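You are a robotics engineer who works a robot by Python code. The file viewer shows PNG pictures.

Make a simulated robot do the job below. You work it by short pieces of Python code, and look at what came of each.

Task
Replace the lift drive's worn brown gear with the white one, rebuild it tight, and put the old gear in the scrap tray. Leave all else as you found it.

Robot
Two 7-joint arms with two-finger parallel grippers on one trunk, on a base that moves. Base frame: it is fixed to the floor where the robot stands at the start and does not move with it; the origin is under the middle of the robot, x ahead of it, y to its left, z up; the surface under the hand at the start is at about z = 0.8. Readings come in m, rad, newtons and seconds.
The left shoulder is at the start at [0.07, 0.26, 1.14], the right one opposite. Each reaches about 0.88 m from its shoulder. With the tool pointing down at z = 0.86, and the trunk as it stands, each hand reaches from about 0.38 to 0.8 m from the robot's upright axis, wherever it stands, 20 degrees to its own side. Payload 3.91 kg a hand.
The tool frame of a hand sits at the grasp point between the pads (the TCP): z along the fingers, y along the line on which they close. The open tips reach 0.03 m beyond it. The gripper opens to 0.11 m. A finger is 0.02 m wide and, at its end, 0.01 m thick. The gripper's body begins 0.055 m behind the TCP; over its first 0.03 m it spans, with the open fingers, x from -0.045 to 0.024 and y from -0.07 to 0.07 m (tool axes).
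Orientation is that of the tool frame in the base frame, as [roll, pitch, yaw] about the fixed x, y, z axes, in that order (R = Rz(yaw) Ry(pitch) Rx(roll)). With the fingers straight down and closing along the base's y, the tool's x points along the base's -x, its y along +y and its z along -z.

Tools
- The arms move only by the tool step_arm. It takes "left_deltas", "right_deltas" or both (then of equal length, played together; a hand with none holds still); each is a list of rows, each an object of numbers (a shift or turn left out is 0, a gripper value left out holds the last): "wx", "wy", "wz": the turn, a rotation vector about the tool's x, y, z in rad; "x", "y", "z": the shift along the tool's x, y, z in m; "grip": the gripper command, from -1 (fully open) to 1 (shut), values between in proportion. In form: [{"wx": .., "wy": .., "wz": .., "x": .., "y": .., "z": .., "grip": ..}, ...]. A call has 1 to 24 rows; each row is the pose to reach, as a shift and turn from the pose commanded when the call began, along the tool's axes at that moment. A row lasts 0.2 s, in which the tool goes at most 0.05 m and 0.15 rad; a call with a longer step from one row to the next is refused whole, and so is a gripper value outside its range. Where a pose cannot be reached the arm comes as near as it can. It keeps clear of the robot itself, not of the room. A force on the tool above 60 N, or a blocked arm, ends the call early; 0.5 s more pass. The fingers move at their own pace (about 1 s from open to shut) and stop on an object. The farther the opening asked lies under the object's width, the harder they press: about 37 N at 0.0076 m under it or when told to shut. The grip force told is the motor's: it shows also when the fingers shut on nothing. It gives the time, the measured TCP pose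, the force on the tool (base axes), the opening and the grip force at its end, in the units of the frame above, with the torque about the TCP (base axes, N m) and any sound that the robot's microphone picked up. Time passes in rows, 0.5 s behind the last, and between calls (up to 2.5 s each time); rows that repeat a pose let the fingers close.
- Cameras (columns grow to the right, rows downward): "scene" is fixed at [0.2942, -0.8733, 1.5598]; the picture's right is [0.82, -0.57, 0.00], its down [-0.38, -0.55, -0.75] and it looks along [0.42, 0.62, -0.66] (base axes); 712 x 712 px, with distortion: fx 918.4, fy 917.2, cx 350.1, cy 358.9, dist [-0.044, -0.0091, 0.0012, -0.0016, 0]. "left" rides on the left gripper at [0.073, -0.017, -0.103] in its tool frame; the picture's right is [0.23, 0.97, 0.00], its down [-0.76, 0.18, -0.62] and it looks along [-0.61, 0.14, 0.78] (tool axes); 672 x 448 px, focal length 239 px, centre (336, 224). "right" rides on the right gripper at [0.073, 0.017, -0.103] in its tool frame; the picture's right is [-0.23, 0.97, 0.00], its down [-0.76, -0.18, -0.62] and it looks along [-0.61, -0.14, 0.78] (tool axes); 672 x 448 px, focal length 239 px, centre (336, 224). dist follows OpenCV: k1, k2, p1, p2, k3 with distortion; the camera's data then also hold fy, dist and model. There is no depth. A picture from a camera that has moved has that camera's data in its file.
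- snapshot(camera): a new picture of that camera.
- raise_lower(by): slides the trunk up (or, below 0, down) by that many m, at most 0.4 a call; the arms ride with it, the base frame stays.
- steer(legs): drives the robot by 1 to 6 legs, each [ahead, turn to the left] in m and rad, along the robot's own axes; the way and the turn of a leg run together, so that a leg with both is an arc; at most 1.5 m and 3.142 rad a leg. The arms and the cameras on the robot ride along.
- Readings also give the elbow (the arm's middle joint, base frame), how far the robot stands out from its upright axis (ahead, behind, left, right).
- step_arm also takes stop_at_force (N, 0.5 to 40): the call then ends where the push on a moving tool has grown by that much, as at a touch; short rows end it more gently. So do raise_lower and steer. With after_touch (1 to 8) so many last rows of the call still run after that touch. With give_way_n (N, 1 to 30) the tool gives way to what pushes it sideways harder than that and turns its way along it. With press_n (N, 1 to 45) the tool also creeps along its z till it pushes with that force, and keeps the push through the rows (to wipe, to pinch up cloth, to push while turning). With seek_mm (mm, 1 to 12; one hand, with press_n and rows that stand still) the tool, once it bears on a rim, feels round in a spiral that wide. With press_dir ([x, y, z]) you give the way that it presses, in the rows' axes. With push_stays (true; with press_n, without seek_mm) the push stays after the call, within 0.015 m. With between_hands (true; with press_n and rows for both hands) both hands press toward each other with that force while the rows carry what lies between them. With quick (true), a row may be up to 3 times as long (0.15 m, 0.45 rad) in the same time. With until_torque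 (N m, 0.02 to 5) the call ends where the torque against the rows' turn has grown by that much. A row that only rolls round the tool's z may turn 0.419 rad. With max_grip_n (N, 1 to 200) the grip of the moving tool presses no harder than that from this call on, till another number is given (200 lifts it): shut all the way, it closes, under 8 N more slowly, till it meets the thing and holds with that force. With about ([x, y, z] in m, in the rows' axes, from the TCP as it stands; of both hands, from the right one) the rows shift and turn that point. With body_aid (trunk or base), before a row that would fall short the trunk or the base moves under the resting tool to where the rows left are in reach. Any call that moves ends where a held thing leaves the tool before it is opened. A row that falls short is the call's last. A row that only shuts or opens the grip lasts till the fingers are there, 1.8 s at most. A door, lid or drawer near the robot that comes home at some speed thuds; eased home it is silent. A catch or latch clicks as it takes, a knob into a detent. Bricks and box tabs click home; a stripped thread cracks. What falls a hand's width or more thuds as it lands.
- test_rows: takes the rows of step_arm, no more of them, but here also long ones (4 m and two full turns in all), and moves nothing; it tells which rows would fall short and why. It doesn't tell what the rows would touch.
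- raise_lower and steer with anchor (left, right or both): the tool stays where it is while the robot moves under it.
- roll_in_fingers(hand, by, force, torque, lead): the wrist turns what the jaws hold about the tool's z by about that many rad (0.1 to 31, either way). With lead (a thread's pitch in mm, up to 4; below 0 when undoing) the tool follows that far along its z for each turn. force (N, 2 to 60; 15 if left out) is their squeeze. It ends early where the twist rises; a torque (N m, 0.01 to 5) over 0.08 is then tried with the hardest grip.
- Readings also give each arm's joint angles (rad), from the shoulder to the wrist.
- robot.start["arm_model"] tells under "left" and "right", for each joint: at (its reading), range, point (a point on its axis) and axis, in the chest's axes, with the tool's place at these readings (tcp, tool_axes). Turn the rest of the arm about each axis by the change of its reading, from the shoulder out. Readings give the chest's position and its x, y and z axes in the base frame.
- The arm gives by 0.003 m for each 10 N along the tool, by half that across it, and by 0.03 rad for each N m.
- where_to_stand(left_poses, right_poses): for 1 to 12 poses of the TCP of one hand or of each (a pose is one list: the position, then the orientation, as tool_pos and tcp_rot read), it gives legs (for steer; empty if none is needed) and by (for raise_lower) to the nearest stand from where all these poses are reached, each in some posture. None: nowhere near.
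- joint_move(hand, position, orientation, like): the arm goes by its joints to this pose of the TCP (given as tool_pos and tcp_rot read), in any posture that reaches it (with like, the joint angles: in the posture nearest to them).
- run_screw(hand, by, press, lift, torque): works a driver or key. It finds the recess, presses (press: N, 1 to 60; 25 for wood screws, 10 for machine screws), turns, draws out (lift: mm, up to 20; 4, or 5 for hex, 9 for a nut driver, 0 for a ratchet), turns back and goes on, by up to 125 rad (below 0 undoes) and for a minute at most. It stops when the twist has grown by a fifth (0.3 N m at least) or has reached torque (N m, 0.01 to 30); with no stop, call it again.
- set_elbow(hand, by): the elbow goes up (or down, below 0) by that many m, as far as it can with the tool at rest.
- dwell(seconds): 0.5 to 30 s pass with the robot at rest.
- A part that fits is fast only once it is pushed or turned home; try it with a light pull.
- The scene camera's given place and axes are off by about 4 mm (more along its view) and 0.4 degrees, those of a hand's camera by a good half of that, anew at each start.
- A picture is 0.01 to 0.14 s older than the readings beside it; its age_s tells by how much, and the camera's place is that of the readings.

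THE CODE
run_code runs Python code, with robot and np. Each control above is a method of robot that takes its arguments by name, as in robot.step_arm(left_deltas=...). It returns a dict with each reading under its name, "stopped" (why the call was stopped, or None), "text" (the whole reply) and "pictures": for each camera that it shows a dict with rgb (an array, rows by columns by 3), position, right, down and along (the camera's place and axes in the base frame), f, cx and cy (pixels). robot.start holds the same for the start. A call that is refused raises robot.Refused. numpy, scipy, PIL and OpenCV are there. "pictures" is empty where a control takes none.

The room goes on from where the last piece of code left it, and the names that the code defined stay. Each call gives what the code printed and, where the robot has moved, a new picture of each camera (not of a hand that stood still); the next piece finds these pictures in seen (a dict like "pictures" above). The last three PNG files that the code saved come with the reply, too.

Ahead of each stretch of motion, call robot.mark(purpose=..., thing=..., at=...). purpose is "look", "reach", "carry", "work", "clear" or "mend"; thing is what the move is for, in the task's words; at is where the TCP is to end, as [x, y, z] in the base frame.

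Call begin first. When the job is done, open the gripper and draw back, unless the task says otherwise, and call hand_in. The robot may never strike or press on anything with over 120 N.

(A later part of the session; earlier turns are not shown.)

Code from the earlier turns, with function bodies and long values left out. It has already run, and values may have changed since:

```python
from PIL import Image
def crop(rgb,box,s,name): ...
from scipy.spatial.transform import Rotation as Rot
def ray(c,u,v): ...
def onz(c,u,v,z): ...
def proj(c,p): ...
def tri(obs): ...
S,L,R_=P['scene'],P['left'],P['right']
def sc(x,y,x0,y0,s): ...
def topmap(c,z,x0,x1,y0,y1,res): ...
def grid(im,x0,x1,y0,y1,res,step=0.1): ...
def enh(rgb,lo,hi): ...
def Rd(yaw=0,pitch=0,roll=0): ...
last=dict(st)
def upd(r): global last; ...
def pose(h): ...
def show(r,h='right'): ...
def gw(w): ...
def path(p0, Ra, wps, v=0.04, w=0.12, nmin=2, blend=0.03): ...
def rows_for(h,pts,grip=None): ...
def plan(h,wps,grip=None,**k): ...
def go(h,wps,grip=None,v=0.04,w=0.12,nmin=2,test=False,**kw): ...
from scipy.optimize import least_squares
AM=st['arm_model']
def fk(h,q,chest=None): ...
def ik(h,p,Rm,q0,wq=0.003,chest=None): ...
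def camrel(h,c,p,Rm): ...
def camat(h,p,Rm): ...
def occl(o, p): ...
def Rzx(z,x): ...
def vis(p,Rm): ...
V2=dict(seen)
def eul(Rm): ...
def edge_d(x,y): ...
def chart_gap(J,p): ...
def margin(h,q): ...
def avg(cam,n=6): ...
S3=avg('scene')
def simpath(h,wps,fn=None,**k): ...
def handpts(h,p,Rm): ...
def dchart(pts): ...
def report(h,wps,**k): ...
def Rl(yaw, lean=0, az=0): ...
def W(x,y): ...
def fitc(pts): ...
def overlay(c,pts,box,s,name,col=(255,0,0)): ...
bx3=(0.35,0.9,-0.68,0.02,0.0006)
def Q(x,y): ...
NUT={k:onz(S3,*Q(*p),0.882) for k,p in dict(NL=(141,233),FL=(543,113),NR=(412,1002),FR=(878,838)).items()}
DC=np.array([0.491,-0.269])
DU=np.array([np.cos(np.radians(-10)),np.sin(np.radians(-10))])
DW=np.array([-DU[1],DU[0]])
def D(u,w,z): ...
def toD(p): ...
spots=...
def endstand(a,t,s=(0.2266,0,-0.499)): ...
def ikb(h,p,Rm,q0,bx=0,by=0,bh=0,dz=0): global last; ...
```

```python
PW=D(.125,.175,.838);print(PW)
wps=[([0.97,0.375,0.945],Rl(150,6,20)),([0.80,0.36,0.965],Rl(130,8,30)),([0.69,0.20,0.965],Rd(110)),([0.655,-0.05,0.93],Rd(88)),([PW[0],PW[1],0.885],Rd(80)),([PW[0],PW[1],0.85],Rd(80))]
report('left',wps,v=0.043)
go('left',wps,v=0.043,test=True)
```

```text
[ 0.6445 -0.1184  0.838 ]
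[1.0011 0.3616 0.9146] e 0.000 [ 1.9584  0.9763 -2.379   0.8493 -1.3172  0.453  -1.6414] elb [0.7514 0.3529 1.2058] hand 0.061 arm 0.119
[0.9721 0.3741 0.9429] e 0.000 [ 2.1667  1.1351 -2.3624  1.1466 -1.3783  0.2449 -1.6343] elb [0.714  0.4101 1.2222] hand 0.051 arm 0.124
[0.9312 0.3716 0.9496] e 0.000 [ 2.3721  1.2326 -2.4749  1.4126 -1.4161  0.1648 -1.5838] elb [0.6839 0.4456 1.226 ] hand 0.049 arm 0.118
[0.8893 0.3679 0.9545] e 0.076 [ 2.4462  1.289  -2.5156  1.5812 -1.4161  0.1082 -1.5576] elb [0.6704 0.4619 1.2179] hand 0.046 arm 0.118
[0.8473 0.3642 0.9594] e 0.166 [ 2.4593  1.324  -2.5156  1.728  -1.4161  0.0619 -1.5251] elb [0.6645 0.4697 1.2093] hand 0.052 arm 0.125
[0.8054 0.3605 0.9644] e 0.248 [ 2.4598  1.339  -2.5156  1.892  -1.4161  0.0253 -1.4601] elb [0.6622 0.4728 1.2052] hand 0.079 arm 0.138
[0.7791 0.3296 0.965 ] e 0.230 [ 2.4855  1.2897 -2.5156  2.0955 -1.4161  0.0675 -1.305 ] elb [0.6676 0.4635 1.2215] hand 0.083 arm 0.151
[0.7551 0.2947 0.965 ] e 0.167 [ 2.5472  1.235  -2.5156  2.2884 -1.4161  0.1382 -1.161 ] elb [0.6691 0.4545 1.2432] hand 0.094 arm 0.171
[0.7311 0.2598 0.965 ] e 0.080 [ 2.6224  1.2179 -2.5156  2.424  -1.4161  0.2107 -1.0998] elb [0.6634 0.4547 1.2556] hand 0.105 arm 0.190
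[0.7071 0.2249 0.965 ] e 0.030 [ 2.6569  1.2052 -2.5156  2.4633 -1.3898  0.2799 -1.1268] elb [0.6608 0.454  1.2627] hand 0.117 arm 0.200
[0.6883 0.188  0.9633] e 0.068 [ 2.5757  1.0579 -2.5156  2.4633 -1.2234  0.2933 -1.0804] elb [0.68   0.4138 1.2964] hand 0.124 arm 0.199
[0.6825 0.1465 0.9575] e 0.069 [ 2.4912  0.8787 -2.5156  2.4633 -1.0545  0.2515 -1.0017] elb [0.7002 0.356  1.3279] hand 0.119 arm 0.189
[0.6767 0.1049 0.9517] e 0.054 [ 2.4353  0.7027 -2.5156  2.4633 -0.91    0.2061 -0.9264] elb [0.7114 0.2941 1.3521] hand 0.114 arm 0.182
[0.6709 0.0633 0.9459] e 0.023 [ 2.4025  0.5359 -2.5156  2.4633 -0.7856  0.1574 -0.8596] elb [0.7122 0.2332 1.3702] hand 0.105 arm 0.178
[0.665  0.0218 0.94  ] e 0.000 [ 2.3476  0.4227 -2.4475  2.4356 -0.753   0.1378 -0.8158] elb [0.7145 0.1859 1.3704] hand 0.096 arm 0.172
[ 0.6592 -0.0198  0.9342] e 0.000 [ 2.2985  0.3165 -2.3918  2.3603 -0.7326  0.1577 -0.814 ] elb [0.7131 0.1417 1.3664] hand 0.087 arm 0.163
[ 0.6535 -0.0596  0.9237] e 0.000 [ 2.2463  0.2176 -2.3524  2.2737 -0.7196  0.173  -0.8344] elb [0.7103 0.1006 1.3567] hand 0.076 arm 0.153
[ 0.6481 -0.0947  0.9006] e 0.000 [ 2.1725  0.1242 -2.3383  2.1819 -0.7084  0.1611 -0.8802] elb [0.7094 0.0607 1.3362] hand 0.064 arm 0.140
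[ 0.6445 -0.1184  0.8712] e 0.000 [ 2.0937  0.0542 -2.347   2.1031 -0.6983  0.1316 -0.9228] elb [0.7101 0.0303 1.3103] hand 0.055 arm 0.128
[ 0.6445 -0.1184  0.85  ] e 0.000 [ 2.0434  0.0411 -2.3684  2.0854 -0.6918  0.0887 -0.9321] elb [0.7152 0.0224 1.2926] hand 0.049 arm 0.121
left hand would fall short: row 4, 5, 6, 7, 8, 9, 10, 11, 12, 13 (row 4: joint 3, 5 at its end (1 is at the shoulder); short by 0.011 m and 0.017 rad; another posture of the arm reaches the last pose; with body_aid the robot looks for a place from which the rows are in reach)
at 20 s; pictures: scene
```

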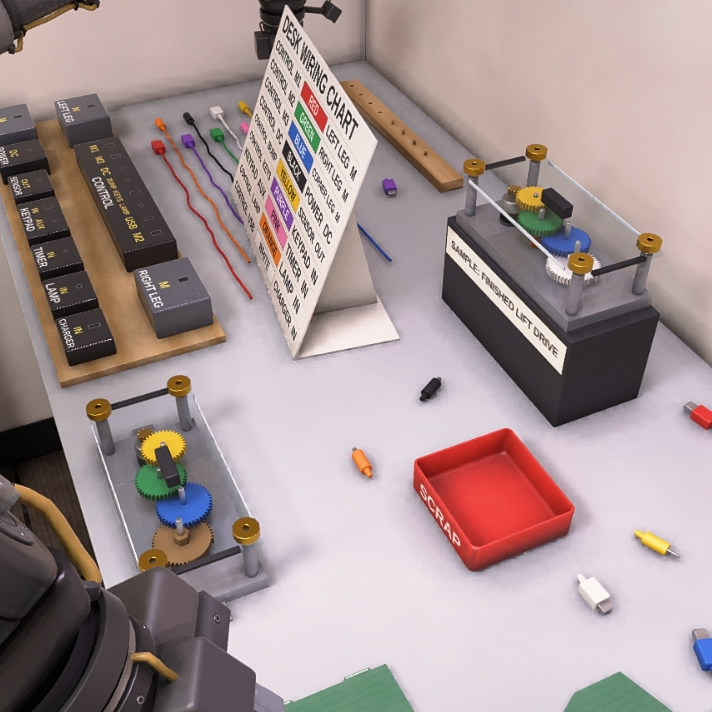

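```python
wps=[([0.98,0.39,0.945],Rl(150,12,50)),([0.88,0.41,0.96],Rl(135,24,70)),([0.77,0.33,0.965],Rl(120,22,70)),([0.715,0.17,0.955],Rl(105,10,40)),([0.665,-0.04,0.93],Rd(88)),([PW[0],PW[1],0.885],Rd(80)),([PW[0],PW[1],0.85],Rd(80))]
report('left',wps,v=0.043)
go('left',wps,v=0.043,test=True)
```

```text
[1.0076 0.3631 0.9105] e 0.000 [ 1.9216  0.9401 -2.392   0.786  -1.3121  0.473  -1.6475] elb [0.7582 0.3397 1.201 ] hand 0.062 arm 0.114
[0.9915 0.3788 0.9306] e 0.000 [ 2.0766  1.0509 -2.3917  1.0311 -1.3378  0.261  -1.6167] elb [0.7332 0.3815 1.2199] hand 0.053 arm 0.119
[0.9709 0.3918 0.9464] e 0.000 [ 2.2057  1.1343 -2.4078  1.2202 -1.3955  0.0994 -1.6118] elb [0.7113 0.4119 1.2273] hand 0.052 arm 0.121
[0.9388 0.3982 0.9512] e 0.028 [ 2.318   1.1683 -2.5156  1.393  -1.4161  0.0232 -1.5873] elb [0.6974 0.4274 1.2334] hand 0.063 arm 0.119
[0.9067 0.4047 0.956 ] e 0.123 [ 2.3048  1.1975 -2.5156  1.4798 -1.4161 -0.067  -1.6076] elb [0.6942 0.4344 1.2249] hand 0.046 arm 0.114
[0.8744 0.4059 0.9603] e 0.211 [ 2.2852  1.2201 -2.5156  1.5701 -1.4161 -0.1404 -1.6165] elb [0.6921 0.4395 1.2172] hand 0.043 arm 0.109
[0.8408 0.3815 0.9618] e 0.264 [ 2.2804  1.2106 -2.5156  1.7359 -1.4161 -0.1353 -1.5247] elb [0.6939 0.4369 1.2187] hand 0.048 arm 0.101
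[0.8072 0.3571 0.9633] e 0.298 [ 2.277   1.1697 -2.5156  1.9248 -1.4161 -0.1074 -1.3873] elb [0.7005 0.426  1.2274] hand 0.053 arm 0.115
[0.7737 0.3327 0.9648] e 0.298 [ 2.3087  1.0516 -2.5156  2.1959 -1.4161 -0.0183 -1.1238] elb [0.713  0.3944 1.2581] hand 0.078 arm 0.151
[0.758  0.2951 0.9628] e 0.188 [ 2.4155  0.9719 -2.5156  2.4071 -1.4161  0.0716 -0.9569] elb [0.7073 0.3779 1.2938] hand 0.085 arm 0.171
[0.7445 0.2559 0.9604] e 0.064 [ 2.4828  0.9981 -2.5156  2.4633 -1.4161  0.0969 -0.997 ] elb [0.6963 0.3905 1.2986] hand 0.090 arm 0.177
[0.7311 0.2167 0.9579] e 0.029 [ 2.4985  0.9761 -2.5156  2.4633 -1.3482  0.122  -1.0405] elb [0.6953 0.3855 1.3064] hand 0.096 arm 0.177
[0.7176 0.1775 0.9555] e 0.052 [ 2.4686  0.871  -2.5156  2.4633 -1.2044  0.1286 -1.0122] elb [0.7042 0.3516 1.3255] hand 0.102 arm 0.175
[0.7073 0.1376 0.9511] e 0.047 [ 2.4298  0.7349 -2.5156  2.4633 -1.066   0.1261 -0.9572] elb [0.7127 0.3043 1.3451] hand 0.101 arm 0.171
[0.6977 0.0974 0.9464] e 0.026 [ 2.4015  0.5973 -2.5156  2.4633 -0.937   0.1149 -0.9011] elb [0.7153 0.2546 1.3614] hand 0.097 arm 0.168
[0.6882 0.0573 0.9416] e 0.000 [ 2.3504  0.5075 -2.4475  2.4571 -0.8872  0.1081 -0.8513] elb [0.72   0.2164 1.3621] hand 0.090 arm 0.166
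[0.6786 0.0172 0.9368] e 0.000 [ 2.2999  0.4236 -2.3884  2.3995 -0.8467  0.1337 -0.8476] elb [0.723  0.1802 1.3585] hand 0.083 arm 0.160
[ 0.6691 -0.0229  0.932 ] e 0.000 [ 2.2544  0.3443 -2.3367  2.329  -0.8132  0.1643 -0.8582] elb [0.7236 0.1462 1.3528] hand 0.077 arm 0.153
[ 0.6597 -0.0602  0.9184] e 0.000 [ 2.1956  0.2541 -2.3025  2.2544 -0.7919  0.1663 -0.8758] elb [0.7235 0.1077 1.3406] hand 0.069 arm 0.146
[ 0.6505 -0.0953  0.8982] e 0.000 [ 2.1308  0.1565 -2.2841  2.1718 -0.7802  0.1551 -0.903 ] elb [0.7204 0.0673 1.3231] hand 0.061 arm 0.137
[ 0.6445 -0.1184  0.8708] e 0.000 [ 2.0584  0.0852 -2.2908  2.1004 -0.7698  0.1238 -0.9337] elb [0.7197 0.0371 1.2993] hand 0.055 arm 0.128
[ 0.6445 -0.1184  0.85  ] e 0.000 [ 2.0102  0.0728 -2.3124  2.0828 -0.7624  0.0814 -0.9436] elb [0.7243 0.0297 1.2821] hand 0.049 arm 0.121
left hand would fall short: row 5, 6, 7, 8, 9, 10, 11, 12, 13, 14, 15 (row 5: joint 3, 5 at its end (1 is at the shoulder); short by 0.02 m and 0.07 rad; another posture of the arm reaches the last pose; with body_aid the robot looks for a place from which the rows are in reach)
at 20 s; pictures: scene
```

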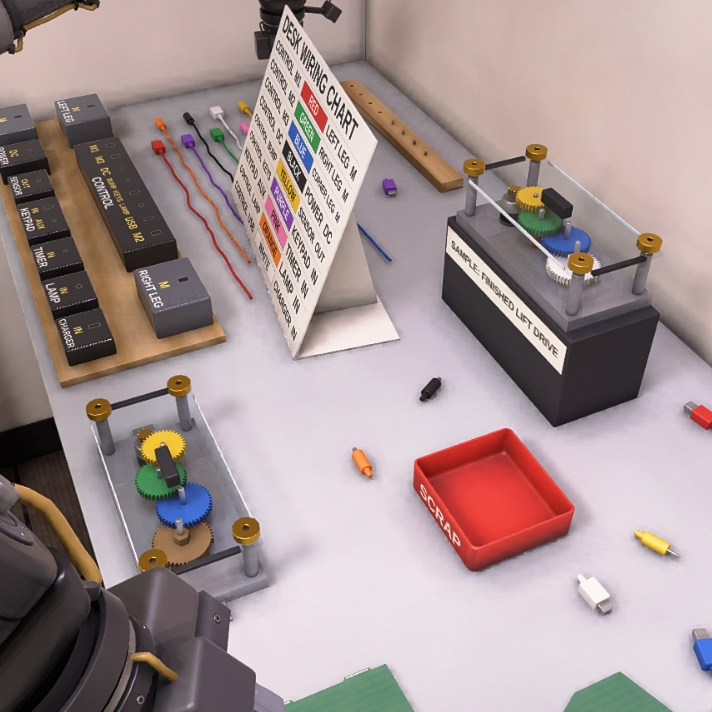

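```python
def ikfree(h,p,Rm,q0,mg=0.08):
    rg=np.array(AM[h]['range']); q0=np.array(q0)
    def f(q):
        a,b,_=fk(h,q); return np.r_[(a-p)*100,Rot.from_matrix(b@Rm.T).as_rotvec(),0.03*(q-q0)]
    s=least_squares(f,np.clip(q0,rg[:,0]+mg+.01,rg[:,1]-mg-.01),bounds=(rg[:,0]+mg,rg[:,1]-mg))
    return s.x,fk(h,s.x)
q=np.array(last['left_joint angles']); wps=[]
for p,yw in [([0.975,0.365,0.93],150),([0.90,0.37,0.945],138),([0.82,0.34,0.95],125),([0.76,0.26,0.95],115),([0.72,0.13,0.945],103)]:
    q,(pp,Rm,J)=ikfree('left',np.array(p),Rd(yw),q,0.1); print(p,q,Rm[:,2]); wps.append((p,Rm))
wps+=[([0.665,-0.04,0.925],Rd(88)),([PW[0],PW[1],0.885],Rd(80)),([PW[0],PW[1],0.85],Rd(80))]
report('left',wps,v=0.043)
go('left',wps,v=0.043,test=True)
```

```text
[0.975, 0.365, 0.93] [ 2.0773  1.0393 -2.4204  0.9962 -1.3661  0.4266 -1.7017] [-0.0013 -0.0003 -1.    ]
[0.9, 0.37, 0.945] [ 2.4741  1.483  -2.4656  1.2376 -1.3661  0.6414 -1.9999] [ 0.0612 -0.5752 -0.8157]
[0.82, 0.34, 0.95] [-0.2019  2.1236 -0.1942  1.9481 -0.9752  0.3533 -1.542 ] [ 0.0026 -0.0041 -1.    ]
[0.76, 0.26, 0.95] [-0.2679  2.1944 -0.0386  2.2621 -0.9211  0.2483 -1.3563] [-0.0003 -0.0003 -1.    ]
[0.72, 0.13, 0.945] [-0.5944  2.4656  0.3367  2.4066 -0.7528  0.1689 -1.0787] [-0.0004 -0.0006 -1.    ]
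[0.9994 0.3592 0.9123] e 0.000 [ 1.9306  0.9472 -2.394   0.7917 -1.3338  0.5142 -1.686 ] elb [0.7568 0.3424 1.2023] hand 0.061 arm 0.117
[0.9716 0.3652 0.9307] e 0.000 [ 2.0787  1.07   -2.3755  1.0106 -1.3828  0.4083 -1.7205] elb [0.7303 0.3873 1.2178] hand 0.050 arm 0.123
[0.958  0.3661 0.9334] e 0.000 [ 2.1383  1.1687 -2.3427  1.093  -1.3757  0.4181 -1.7553] elb [0.7104 0.4185 1.2121] hand 0.051 arm 0.128
[0.9443 0.367  0.9361] e 0.000 [ 2.1892  1.2588 -2.3157  1.1513 -1.3749  0.4439 -1.8037] elb [0.6913 0.4445 1.2026] hand 0.060 arm 0.135
[0.9307 0.368  0.9389] e 0.000 [ 2.2323  1.3411 -2.2921  1.1905 -1.3805  0.4829 -1.8623] elb [0.6732 0.4657 1.1905] hand 0.067 arm 0.143
[0.917  0.3689 0.9416] e 0.000 [ 2.2675  1.4154 -2.271   1.2139 -1.3919  0.5334 -1.929 ] elb [0.6566 0.4828 1.1771] hand 0.068 arm 0.152
[0.9033 0.3698 0.9443] e 0.000 [ 2.2939  1.4813 -2.2524  1.2241 -1.4081  0.595  -2.0026] elb [0.6417 0.4961 1.1634] hand 0.073 arm 0.161
[0.889  0.3659 0.9457] e 0.005 [ 2.5732  1.4931 -2.5156  1.3259 -1.4161  0.5393 -1.9732] elb [0.6338 0.5016 1.1663] hand 0.077 arm 0.157
[0.8745 0.3604 0.9466] e 0.041 [ 2.5608  1.4683 -2.5156  1.4223 -1.4161  0.453  -1.9168] elb [0.638  0.4979 1.1735] hand 0.081 arm 0.146
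[0.86   0.355  0.9475] e 0.075 [ 2.5411  1.4382 -2.5156  1.5243 -1.4161  0.3709 -1.8499] elb [0.6432 0.4929 1.1817] hand 0.064 arm 0.136
[0.8454 0.3495 0.9484] e 0.106 [ 2.513   1.4009 -2.5156  1.629  -1.4161  0.2946 -1.7733] elb [0.6501 0.486  1.1912] hand 0.056 arm 0.128
[0.8309 0.3441 0.9493] e 0.135 [ 2.4764  1.3548 -2.5156  1.7343 -1.4161  0.2249 -1.6872] elb [0.6589 0.4764 1.2021] hand 0.051 arm 0.123
[0.8136 0.3315 0.95  ] e 0.152 [ 2.4523  1.3085 -2.5156  1.8631 -1.4161  0.1772 -1.5822] elb [0.6672 0.4662 1.2131] hand 0.042 arm 0.122
[0.7882 0.2976 0.95  ] e 0.117 [ 2.4933  1.282  -2.5156  2.0576 -1.4161  0.187  -1.4501] elb [0.668  0.4622 1.2244] hand 0.055 arm 0.135
[0.7627 0.2636 0.95  ] e 0.058 [ 2.5467  1.257  -2.5156  2.2305 -1.4161  0.2102 -1.3416] elb [0.6668 0.4592 1.2367] hand 0.070 arm 0.155
[0.7488 0.2238 0.9486] e 0.000 [ 2.5322  1.203  -2.4851  2.3233 -1.3723  0.2265 -1.2702] elb [0.6736 0.4463 1.2518] hand 0.074 arm 0.160
[0.7364 0.1832 0.947 ] e 0.000 [ 2.4409  1.0793 -2.4317  2.3779 -1.2634  0.2151 -1.167 ] elb [0.695  0.4093 1.2747] hand 0.075 arm 0.158
[0.7239 0.1427 0.9455] e 0.000 [ 2.3618  0.9515 -2.3738  2.4095 -1.1761  0.1999 -1.0765] elb [0.7148 0.3662 1.2927] hand 0.078 arm 0.157
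[0.7111 0.1024 0.9418] e 0.000 [ 2.2902  0.8225 -2.3169  2.4202 -1.107   0.1798 -0.9981] elb [0.7315 0.3186 1.3046] hand 0.080 arm 0.155
[0.6981 0.0623 0.937 ] e 0.000 [ 2.2288  0.6941 -2.263   2.4099 -1.0556  0.1629 -0.936 ] elb [0.7433 0.2687 1.3113] hand 0.077 arm 0.154
[0.6851 0.0221 0.9323] e 0.000 [ 2.1787  0.5689 -2.2132  2.3789 -1.0194  0.1554 -0.8938] elb [0.7493 0.2191 1.3142] hand 0.075 arm 0.152
[ 0.6721 -0.018   0.9276] e 0.000 [ 2.1378  0.449  -2.169   2.3287 -0.9951  0.1577 -0.8724] elb [0.7495 0.1714 1.3141] hand 0.073 arm 0.150
[ 0.6606 -0.0567  0.9165] e 0.000 [ 2.0895  0.3368 -2.1401  2.2588 -0.9782  0.1522 -0.881 ] elb [0.7472 0.1262 1.3066] hand 0.069 arm 0.145
[ 0.651  -0.0935  0.8977] e 0.000 [ 2.031   0.2315 -2.1294  2.1708 -0.9644  0.1377 -0.9187] elb [0.7432 0.0838 1.2913] hand 0.061 arm 0.137
[ 0.6445 -0.1184  0.8712] e 0.000 [ 1.9646  0.1551 -2.1413  2.0936 -0.9506  0.1043 -0.9593] elb [0.7407 0.0526 1.2693] hand 0.055 arm 0.128
[ 0.6445 -0.1184  0.85  ] e 0.000 [ 1.918   0.144  -2.1653  2.0752 -0.9406  0.0596 -0.9716] elb [0.7442 0.0464 1.2522] hand 0.049 arm 0.121
Traceback (most recent call last):
  File "code33", line 13, in <module>
    go('left',wps,v=0.043,test=True)
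    ~~^^^^^^^^^^^^^^^^^^^^^^^^^^^^^^
  File "code6", line 47, in go
    assert len(rows)<=24,len(rows)
           ^^^^^^^^^^^^^
AssertionError: 26
at 20 s; pictures: none, as the robot has not moved
```

```python
wps=[([0.975,0.365,0.93],Rl(150,3,-80)),([0.89,0.36,0.945],Rl(138,15,-80)),([0.81,0.325,0.95],Rl(125,19,-80)),([0.755,0.24,0.95],Rl(113,10,-60)),([0.72,0.12,0.945],Rl(103,4,-30)),([0.665,-0.04,0.925],Rd(88)),([PW[0],PW[1],0.885],Rd(80)),([PW[0],PW[1],0.85],Rd(80))]
report('left',wps,v=0.043)
go('left',wps,v=0.043,test=True)
```

```text
[1.0002 0.359  0.9117] e 0.000 [ 1.9278  0.9539 -2.3863  0.7865 -1.3271  0.5253 -1.6889] elb [0.7561 0.3445 1.2012] hand 0.061 arm 0.120
[0.9688 0.3646 0.9311] e 0.000 [ 2.0916  1.0999 -2.3585  1.0317 -1.3775  0.413  -1.7272] elb [0.7248 0.3968 1.2158] hand 0.051 arm 0.124
[0.9344 0.3626 0.9372] e 0.000 [ 2.2201  1.2556 -2.3203  1.2508 -1.4161  0.3391 -1.7394] elb [0.6901 0.4446 1.2069] hand 0.050 arm 0.122
[0.9    0.3606 0.9432] e 0.000 [ 2.4869  1.3712 -2.4986  1.4333 -1.4161  0.3431 -1.7576] elb [0.6558 0.4798 1.1986] hand 0.067 arm 0.131
[0.8622 0.3478 0.9467] e 0.062 [ 2.5704  1.4504 -2.5156  1.5852 -1.4161  0.3107 -1.7617] elb [0.6404 0.4954 1.1796] hand 0.057 arm 0.129
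[0.823  0.3307 0.9492] e 0.120 [ 2.6198  1.5083 -2.5156  1.7545 -1.4161  0.2797 -1.7392] elb [0.6305 0.5042 1.1635] hand 0.068 arm 0.132
[0.7944 0.3009 0.95  ] e 0.119 [ 2.6471  1.504  -2.5156  1.9755 -1.4161  0.2244 -1.6168] elb [0.6305 0.504  1.166 ] hand 0.069 arm 0.138
[0.7711 0.2649 0.95  ] e 0.069 [ 2.6649  1.4502 -2.5156  2.1989 -1.4161  0.1797 -1.4571] elb [0.6369 0.4973 1.1847] hand 0.081 arm 0.154
[0.7513 0.2273 0.9495] e 0.000 [ 2.6566  1.374  -2.5009  2.3622 -1.3955  0.1654 -1.3302] elb [0.6458 0.4856 1.2097] hand 0.089 arm 0.167
[0.7393 0.1861 0.9478] e 0.000 [ 2.5138  1.1853 -2.4584  2.4213 -1.2494  0.138  -1.1906] elb [0.6771 0.441  1.2555] hand 0.087 arm 0.164
[0.7273 0.145  0.946 ] e 0.000 [ 2.402   1.0008 -2.4011  2.4508 -1.1554  0.1183 -1.0656] elb [0.7061 0.3842 1.2882] hand 0.085 arm 0.161
[0.7146 0.1042 0.943 ] e 0.000 [ 2.3182  0.8364 -2.3427  2.4535 -1.0907  0.1116 -0.9716] elb [0.7271 0.3257 1.3075] hand 0.082 arm 0.158
[0.7007 0.0639 0.938 ] e 0.000 [ 2.251   0.6996 -2.2875  2.4354 -1.0386  0.111  -0.9149] elb [0.7402 0.2728 1.3155] hand 0.079 arm 0.155
[0.6869 0.0236 0.9329] e 0.000 [ 2.1968  0.5693 -2.236   2.3959 -1.0017  0.1224 -0.8797] elb [0.7468 0.221  1.3187] hand 0.076 arm 0.153
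[ 0.673  -0.0167  0.9279] e 0.000 [ 2.1525  0.4463 -2.1899  2.3365 -0.9766  0.1453 -0.8668] elb [0.7474 0.1719 1.3183] hand 0.074 arm 0.150
[ 0.6609 -0.0557  0.917 ] e 0.000 [ 2.1027  0.3325 -2.1587  2.2611 -0.9592  0.1534 -0.8796] elb [0.7451 0.1259 1.3106] hand 0.069 arm 0.145
[ 0.6512 -0.0929  0.898 ] e 0.000 [ 2.0429  0.2264 -2.1465  2.1729 -0.9453  0.1394 -0.9163] elb [0.7412 0.083  1.2951] hand 0.061 arm 0.137
[ 0.6445 -0.1184  0.8714] e 0.000 [ 1.9756  0.1486 -2.1571  2.0946 -0.9318  0.1072 -0.9566] elb [0.7386 0.0512 1.2729] hand 0.055 arm 0.128
[ 0.6445 -0.1184  0.85  ] e 0.000 [ 1.9282  0.1372 -2.1812  2.0761 -0.9219  0.0621 -0.9687] elb [0.7424 0.0448 1.2555] hand 0.049 arm 0.121
left hand would fall short: row 5, 6, 7, 8, 9 (row 5: joint 3, 5 at its end (1 is at the shoulder); short by 0.013 m and 0.035 rad; another posture of the arm reaches the last pose; with body_aid the robot looks for a place from which the rows are in reach)
at 20 s; pictures: scene
```

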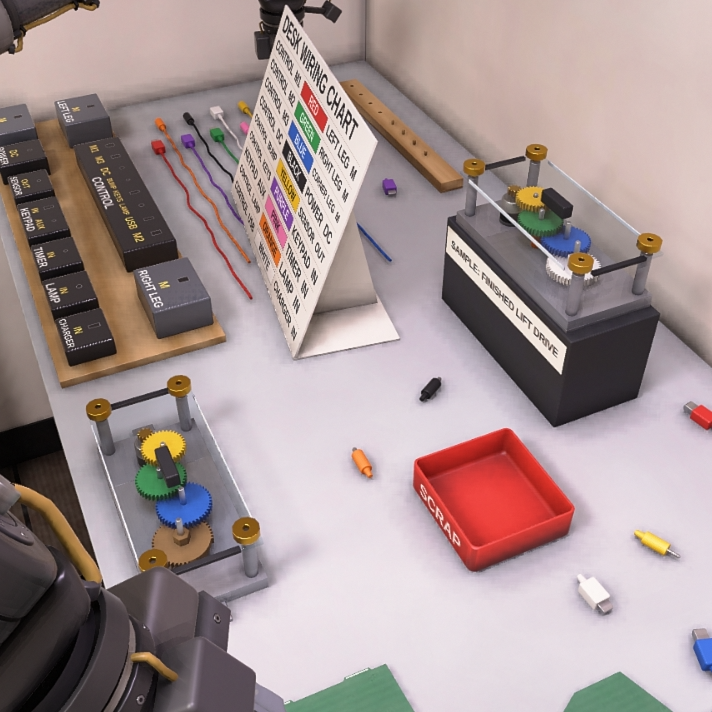

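```python
for pxy,yw in (((0.89,0.35),138),((0.82,0.32),125),((0.77,0.25),115)):
    for z in (0.92,0.95,1.02,1.1):
        ok=[]
        for ln,az in [(0,0)]+[(l,a) for l in (15,30) for a in (0,45,90,135,180,-135,-90,-45)]:
            q,e=ik('left',np.array([*pxy,z]),Rl(yw,ln,az),[2.4,1.1,-2.4,1.8,-1.3,0.2,-1.5])
            if e<0.003 and q[0]>1.2: ok.append((ln,az))
        print(pxy,z,ok)
```

```text
(0.89, 0.35) 0.92 [(0, 0), (15, 0), (15, -90), (15, -45), (30, 0), (30, -90), (30, -45)]
(0.89, 0.35) 0.95 [(30, 0), (30, -90), (30, -45)]
(0.89, 0.35) 1.02 []
(0.89, 0.35) 1.1 []
(0.82, 0.32) 0.92 [(15, -45), (30, 0), (30, -90), (30, -45)]
(0.82, 0.32) 0.95 [(30, -90), (30, -45)]
(0.82, 0.32) 1.02 [(30, -45)]
(0.82, 0.32) 1.1 []
(0.77, 0.25) 0.92 [(0, 0), (15, 0), (15, 45), (15, 90), (15, 135), (15, 180), (15, -135), (15, -90), (30, -135), (30, -90), (30, -45)]
(0.77, 0.25) 0.95 [(30, -135), (30, -90), (30, -45)]
(0.77, 0.25) 1.02 [(30, -45)]
(0.77, 0.25) 1.1 []
at 20 s; pictures: none, as the robot has not moved
```

```python
wps=[([0.98,0.36,0.925],Rl(150,6,-45)),([0.90,0.35,0.935],Rl(138,20,-48)),([0.82,0.315,0.94],Rl(125,27,-50)),([0.765,0.23,0.94],Rl(113,18,-45)),([0.725,0.11,0.94],Rl(103,7,-30)),([0.665,-0.04,0.92],Rd(88)),([PW[0],PW[1],0.885],Rd(80)),([PW[0],PW[1],0.85],Rd(80))]
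report('left',wps,v=0.043)
t=robot.test_rows(left_deltas=plan('left',wps,v=0.043))['text'];print(t)
def hand_low(h,wps,**k): return min(handpts(h,p,Rm)[:,2].min() for p,Rm,s in path(*pose(h),wps,**k)[:-3])
print(hand_low('left',wps,v=0.043))
print('box top',tri([(S,*sc(697,718,0,60,4)),(V2['left'],526,164)]))
```

```text
[1.0044 0.3568 0.9082] e 0.000 [ 1.9224  0.9633 -2.3682  0.8026 -1.3035  0.503  -1.6598] elb [0.7552 0.3472 1.1995] hand 0.059 arm 0.119
[0.9819 0.3597 0.9237] e 0.000 [ 2.0677  1.1139 -2.3268  1.0529 -1.3138  0.3701 -1.6691] elb [0.7241 0.3998 1.2103] hand 0.051 arm 0.123
[0.9537 0.3567 0.9283] e 0.000 [ 2.1851  1.2773 -2.2812  1.2986 -1.3221  0.2477 -1.6572] elb [0.688  0.4489 1.1993] hand 0.040 arm 0.115
[0.9249 0.3531 0.9319] e 0.000 [ 2.2768  1.4292 -2.2311  1.4913 -1.3527  0.1606 -1.6773] elb [0.6533 0.4857 1.1757] hand 0.053 arm 0.116
[0.8951 0.3479 0.9353] e 0.000 [ 2.3423  1.5706 -2.1657  1.6576 -1.3998  0.102  -1.7122] elb [0.6209 0.5116 1.1453] hand 0.053 arm 0.124
[0.859  0.3321 0.9376] e 0.000 [ 2.1859  1.6762 -1.9368  1.859  -1.4161  0.0727 -1.7098] elb [0.5922 0.5283 1.1244] hand 0.066 arm 0.132
[0.8228 0.3162 0.9398] e 0.000 [ 2.1701  1.7692 -1.8674  2.0416 -1.4161  0.0668 -1.7153] elb [0.5647 0.5404 1.1067] hand 0.075 arm 0.150
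[0.7993 0.283  0.94  ] e 0.000 [ 2.0553  1.7076 -1.7858  2.1926 -1.4161  0.0443 -1.6019] elb [0.5802 0.5344 1.1239] hand 0.063 arm 0.152
[0.7768 0.2483 0.94  ] e 0.000 [ 1.4643  1.6088 -1.2337  2.3284 -1.4161  0.0233 -1.4598] elb [0.6084 0.5193 1.1485] hand 0.071 arm 0.159
[0.7588 0.2114 0.94  ] e 0.000 [ 2.2846  1.4503 -2.0895  2.4246 -1.4161  0.0165 -1.2985] elb [0.6479 0.49   1.1755] hand 0.076 arm 0.161
[0.7457 0.1722 0.94  ] e 0.000 [ 2.3536  1.2303 -2.2721  2.4633 -1.284   0.0119 -1.153 ] elb [0.6848 0.443  1.2305] hand 0.076 arm 0.158
[0.7326 0.1329 0.94  ] e 0.002 [ 2.4359  0.9372 -2.5156  2.4633 -1.034   0.0089 -1.0477] elb [0.7065 0.3691 1.3051] hand 0.076 arm 0.155
[0.7187 0.0942 0.9379] e 0.000 [ 2.3536  0.7708 -2.4482  2.4555 -0.9826  0.0333 -0.9588] elb [0.7247 0.3082 1.324 ] hand 0.075 arm 0.152
[0.7034 0.0561 0.9328] e 0.000 [ 2.2873  0.6388 -2.3871  2.4334 -0.9386  0.0511 -0.9086] elb [0.7354 0.2558 1.3306] hand 0.075 arm 0.151
[0.6882 0.0179 0.9277] e 0.000 [ 2.234   0.5145 -2.3303  2.3914 -0.9066  0.0819 -0.8779] elb [0.7399 0.2056 1.3325] hand 0.073 arm 0.149
[ 0.6729 -0.0202  0.9226] e 0.000 [ 2.1897  0.3979 -2.2791  2.3309 -0.884   0.1243 -0.8671] elb [0.7391 0.1586 1.331 ] hand 0.071 arm 0.148
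[ 0.6604 -0.0576  0.9121] e 0.000 [ 2.1404  0.2901 -2.2426  2.2564 -0.8684  0.1449 -0.8789] elb [0.7361 0.1147 1.3228] hand 0.067 arm 0.144
[ 0.6508 -0.0943  0.8957] e 0.000 [ 2.0853  0.1888 -2.2229  2.1707 -0.8568  0.1424 -0.9105] elb [0.7312 0.0739 1.3086] hand 0.060 arm 0.136
[ 0.6445 -0.1184  0.8707] e 0.000 [ 2.0198  0.1161 -2.2293  2.0975 -0.8457  0.1156 -0.9448] elb [0.7291 0.0439 1.2871] hand 0.055 arm 0.128
[ 0.6445 -0.1184  0.85  ] e 0.000 [ 1.9729  0.1043 -2.2516  2.0798 -0.8373  0.0729 -0.9556] elb [0.7332 0.0371 1.2701] hand 0.049 arm 0.121
every row is in reach
0.8778486930182154
box top (array([0.6932, 0.1328, 0.8448]), array([0.0001, 0.0001]))
at 20 s; pictures: scene
```

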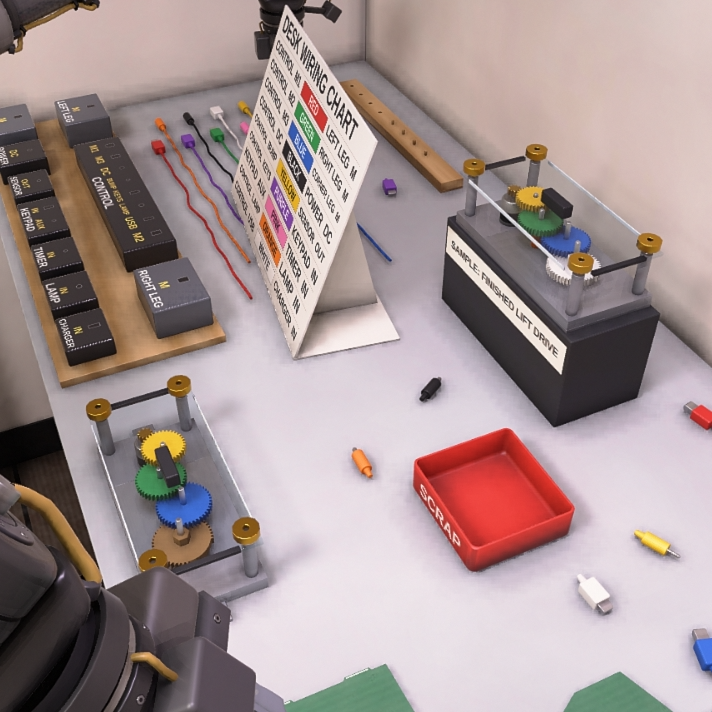

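```python
robot.mark(purpose='carry',thing='white gear',at=[float(a) for a in PW])
r=go('left',wps,v=0.043)
def touch(h,xy,z_end,Rm,f=3,step=0.004,**kw):
    p,_=pose(h); n=max(2,int(np.ceil((p[2]-z_end)/step)))
    pts=[(np.array([xy[0],xy[1],z]),Rm,0) for z in np.linspace(p[2],z_end,n+1)[1:]]
    r=upd(robot.step_arm(**{h+'_deltas':rows_for(h,pts)},stop_at_force=f,**kw));show(r,h);return r
if r['stopped'] is None and r['left_grip_width']>0.012:
    W4=avg('left',3)
    r=touch('left',PW,0.832,Rd(80))
```

```text
t 24.2 stop None | p [ 0.6393 -0.1148  0.8481] yaw 79.4 z [-0.      0.0031 -1.    ] F [-0.4, 0.2, -0.6] M [-0.04, -0.06, 0.02] w 0.016 gf 21.5
t 25.8 stop stopped in row 5 (left hand): the force on the tool changed by as much as was asked; the commanded pose now lies on the row's line, as far along as the tool got | p [ 0.6474 -0.1199  0.8386] yaw 80.0 z [ 0.0023  0.0037 -1.    ] F [-0.3, -0.9, 0.3] M [0.01, 0.04, 0.03] w 0.016 gf 21.4
at 26 s; pictures: scene, left
```

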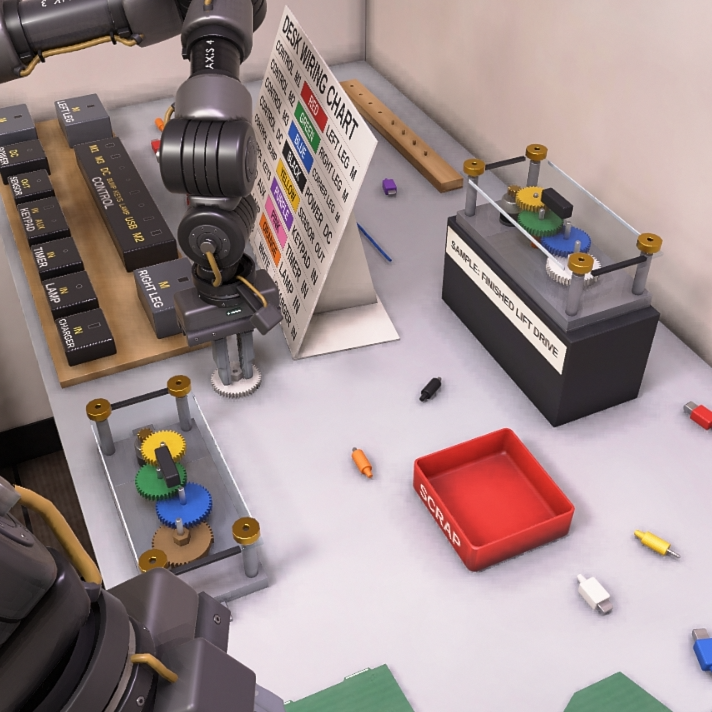

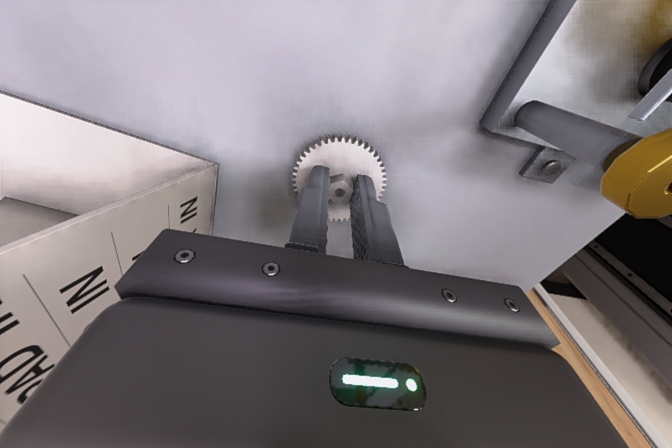

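```python
pW=pose('left')[0].copy()
robot.mark(purpose='clear',thing='white gear',at=[0.70,-0.04,0.97])
r=upd(robot.step_arm(left_deltas=[dict(grip=gw(0.035))]));show(r,'left')
wps=[([pW[0],pW[1],0.885],Rd(80)),([0.70,-0.04,0.97],Rd(80))]
go('left',wps,test=True)
r=go('left',wps,v=0.035)
r=upd(robot.steer(legs=[[-0.135,0.30]]));print(r['text'])
```

```text
t 26.6 stop None | p [ 0.6473 -0.1201  0.8385] yaw 80.0 z [ 0.0023  0.0037 -1.    ] F [0.4, 0.4, -1.4] M [-0.03, 0.0, 0.03] w 0.0347 gf 0.0
every row is in reach
t 28.2 stop None | p [ 0.6991 -0.0381  0.9727] yaw 80.0 z [-0.0015 -0.0048 -1.    ] F [-0.5, -0.2, 0.3] M [0.02, 0.03, -0.03] w 0.0347 gf 0.0
time_s: 30.2
left_tool_pos: [0.5642, 0.1444, 0.9695]
left_tcp_rot: [3.14, -0.001, -1.441]
left_contact_force: [0.3, 0.1, 0.7]
left_moment: [0.02, 0.0, 0.0]
left_grip_width: 0.0347
left_finger_force: 0.1
left_joint angles: [2.086, 0.503, -1.932, 2.189, -1.225, 0.307, -1.15]
left_elbow: [0.5564, 0.3789, 1.301]
right_tool_pos: [0.4389, -0.5862, 1.1397]
right_tcp_rot: [3.138, 0.608, 2.845]
right_contact_force: [0.9, -0.1, -0.7]
right_moment: [-0.01, -0.04, -0.02]
right_grip_width: 0.0502
right_finger_force: 0.1
right_joint angles: [0.141, 2.126, 0.052, 1.974, -0.979, 0.236, 2.281]
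right_elbow: [0.0521, -0.5362, 1.3435]
trunk travel left (down, up): [-0.65, 0.29]
robot x, y, heading: [0.0999, 0.0478, -0.202]
stands out: [0.498, 0.284, 0.489, 0.662]
chest position: [0.1016, 0.0461, 1.1406]
chest axes: [[0.9792, -0.2028, -0.0008], [0.2028, 0.9792, 0.0005], [0.0007, -0.0007, 1.0]]
at 30 s; pictures: scene, right, left
```

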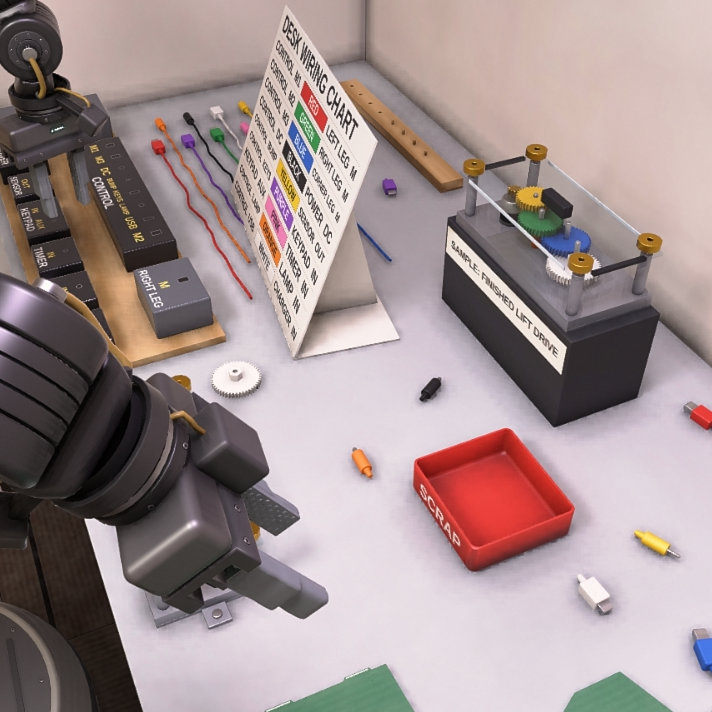

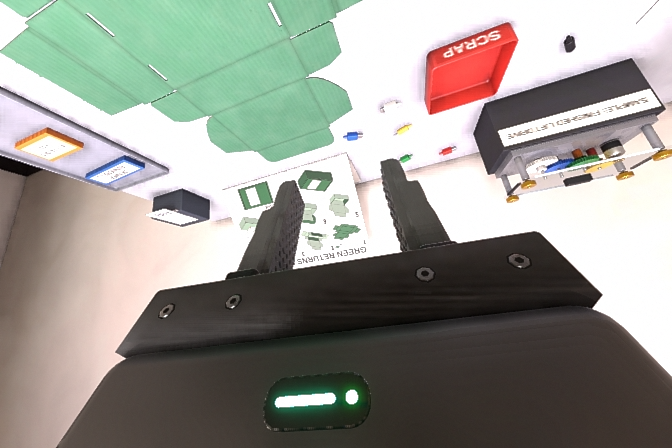

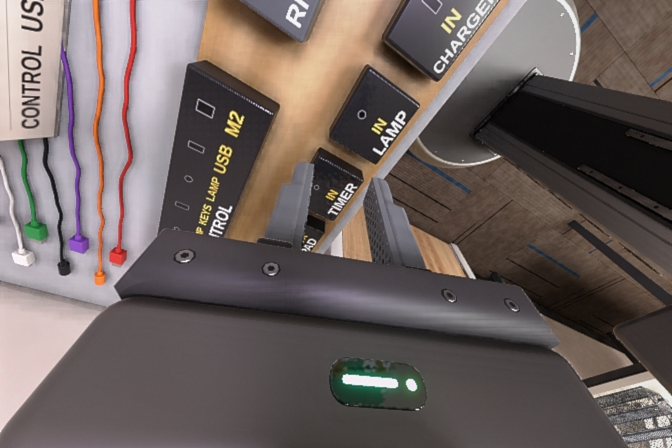

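```python
tg=[0.5153,-0.3825,0.96]
wps=[([0.505,-0.41,1.01],Rl(70,4,-10)),(tg,Rd(80))]
go('right',wps,test=True)
robot.mark(purpose='reach',thing='far right thumb nut',at=tg)
r=go('right',wps,grip=gw(0.042),w=0.13)
print(r['right_joint angles'],r['right_elbow'])
def snapread():
    r=robot.snapshot(camera='right'); return r
r2=snapread();print(r2['text'])
N1=avg('right'); crop(N1['rgb'],(200,40,560,280),4,'a.png')
```

```text
every row is in reach
t 33.7 stop None | p [ 0.5148 -0.3786  0.9603] yaw 80.1 z [ 0.0027  0.0005 -1.    ] F [0.0, 0.4, -0.4] M [0.01, 0.0, 0.03] w 0.0422 gf 0.0
[-0.855, 2.487, 0.702, 1.965, -1.012, 0.365, 1.138] [0.3201, -0.4858, 1.3256]
taken
at 34 s; pictures: scene, right, a.png
```

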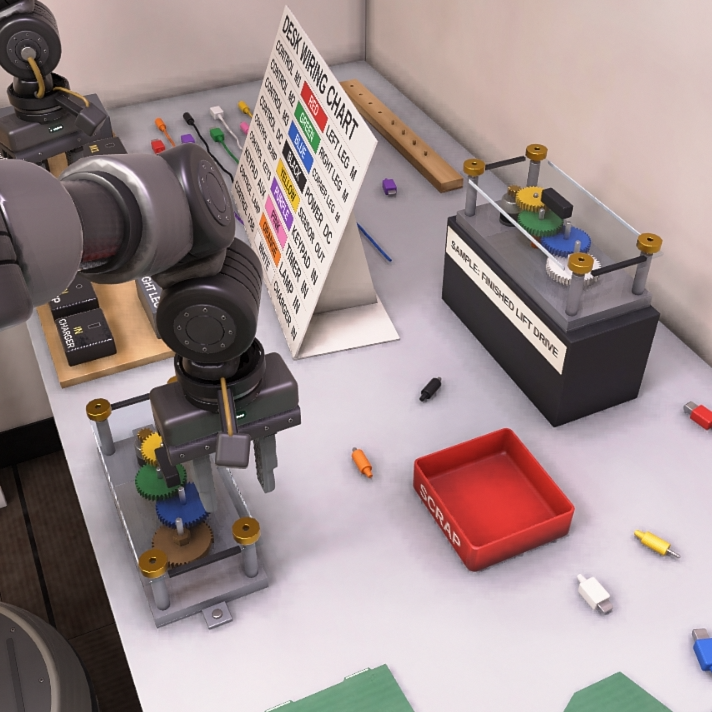

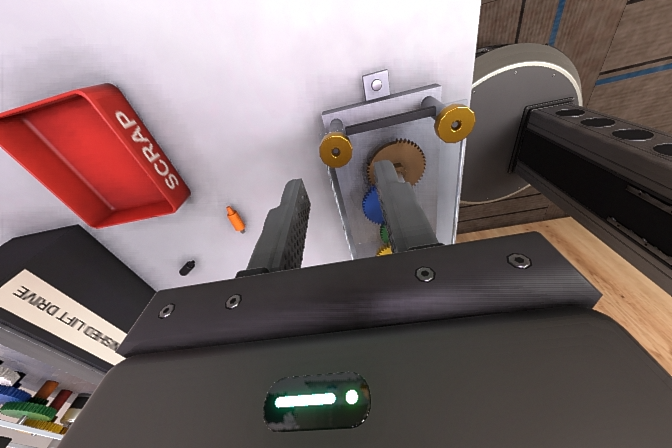

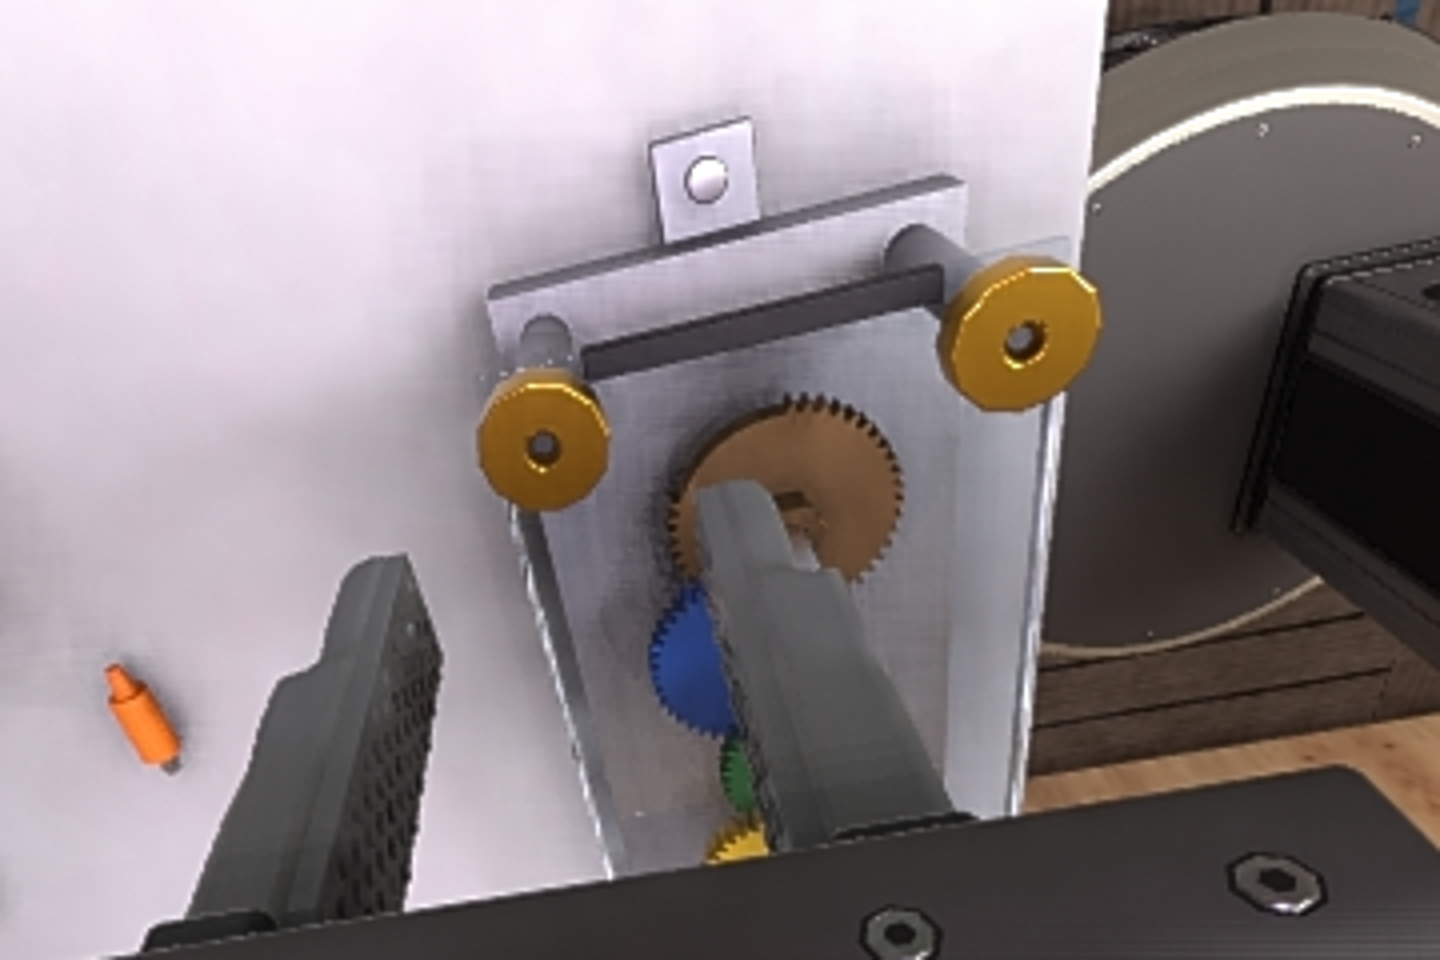

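```python
def N(x,y): return sc(x,y,200,40,4)
print('FR',tri([(N1,*N(543,447)),(S3,*Q(878,838))]),tri([(N1,*N(543,447)),(L,*sc(309,548,0,90,5))]))
print('NR',tri([(N1,*N(1024,341)),(S3,*Q(412,1002))]),tri([(N1,*N(1024,341)),(R_,*sc(416,384,430,100,5))]))
print('tab',tri([(N1,*N(706,180)),(S3,*Q(736,1264))]))
for k,p in spots.items():
    print(k,end=': ');print(robot.test_rows(right_deltas=rows_for('right',[(np.array([p[0],p[1],0.96]),Rd(80),0),(np.array(p),Rd(80),0)]))['text'][:260])
p,Rm=pose('right')
fp=[p+Rm@np.array([x,y,z]) for y in(-0.0211,0.0211) for x in(-0.01,0.01) for z in (0.03,0.02,0.01,0,-0.01,-0.02)]+[p,p+Rm[:,2]*0.03]
overlay(N1,fp,(240,130,440,270),6,'a.png')
```

```text
FR (array([ 0.5148, -0.3834,  0.8833]), array([0.0002, 0.0002])) (array([ 0.5158, -0.3817,  0.8799]), array([0.0006, 0.0006]))
NR (array([ 0.4275, -0.3688,  0.885 ]), array([0.0006, 0.0006])) (array([ 0.4274, -0.3673,  0.888 ]), array([0.0022, 0.0022]))
tab (array([ 0.467 , -0.4001,  0.8066]), array([0.0006, 0.0006]))
NR: every row is in reach
NL: right hand would fall short: row 1, 2 (row 1: joint 1, 2 at its end (1 is at the shoulder); short by 0.098 m and 0.0 rad; another posture of the arm reaches the last pose; with body_aid the robot looks for a place from which the rows are in reach)
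FL: right hand would fall short: row 1, 2 (row 1: joint 1, 2 at its end (1 is at the shoulder); short by 0.111 m and 0.0 rad; another posture of the arm reaches the last pose; with body_aid the robot looks for a place from which the rows are in reach)
pNL: right hand would fall short: row 1, 2 (row 1: joint 1, 2 at its end (1 is at the shoulder); short by 0.18 m and 0.0 rad; another posture of the arm reaches the last pose; with body_aid the robot looks for a place from which the rows are in reach)
pFL: right hand would fall short: row 1, 2 (row 1: joint 1, 2 at its end (1 is at the shoulder); short by 0.188 m and 0.0 rad; another posture of the arm reaches the last pose; with body_aid the robot looks for a place from which the rows are in reach)
pNR: every row is in reach
white: right hand would fall short: row 1, 2 (row 1: joint 1, 2 at its end (1 is at the shoulder); short by 0.204 m and 0.0 rad; another posture of the arm reaches the last pose; with body_aid the robot looks for a place from which the rows are in reach)
y: right hand would fall short: row 1, 2 (row 1: joint 1, 2 at its end (1 is at the shoulder); short by 0.173 m and 0.0 rad; another posture of the arm reaches the last pose; with body_aid the robot looks for a place from which the rows are in reach)
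cover: right hand would fall short: row 2 (row 2: joint 1, 2 at its end (1 is at the shoulder); short by 0.071 m and 0.0 rad; another posture of the arm reaches the last pose; with body_aid the robot looks for a place from which the rows are in reach)
tray: right hand would fall short: row 1, 2 (row 1: joint 1, 2 at its end (1 is at the shoulder); short by 0.145 m and 0.0 rad; another posture of the arm reaches the last pose; with body_aid the robot looks for a place from which the rows are in reach)
hiNL: right hand would fall short: row 1, 2 (row 1: joint 1, 2 at its end (1 is at the shoulder); short by 0.098 m and 0.0 rad; another posture of the arm reaches the last pose; with body_aid the robot looks for a place from which the rows are in reach)
hiNR: every row is in reach
at 34 s; pictures: scene, a.png
```

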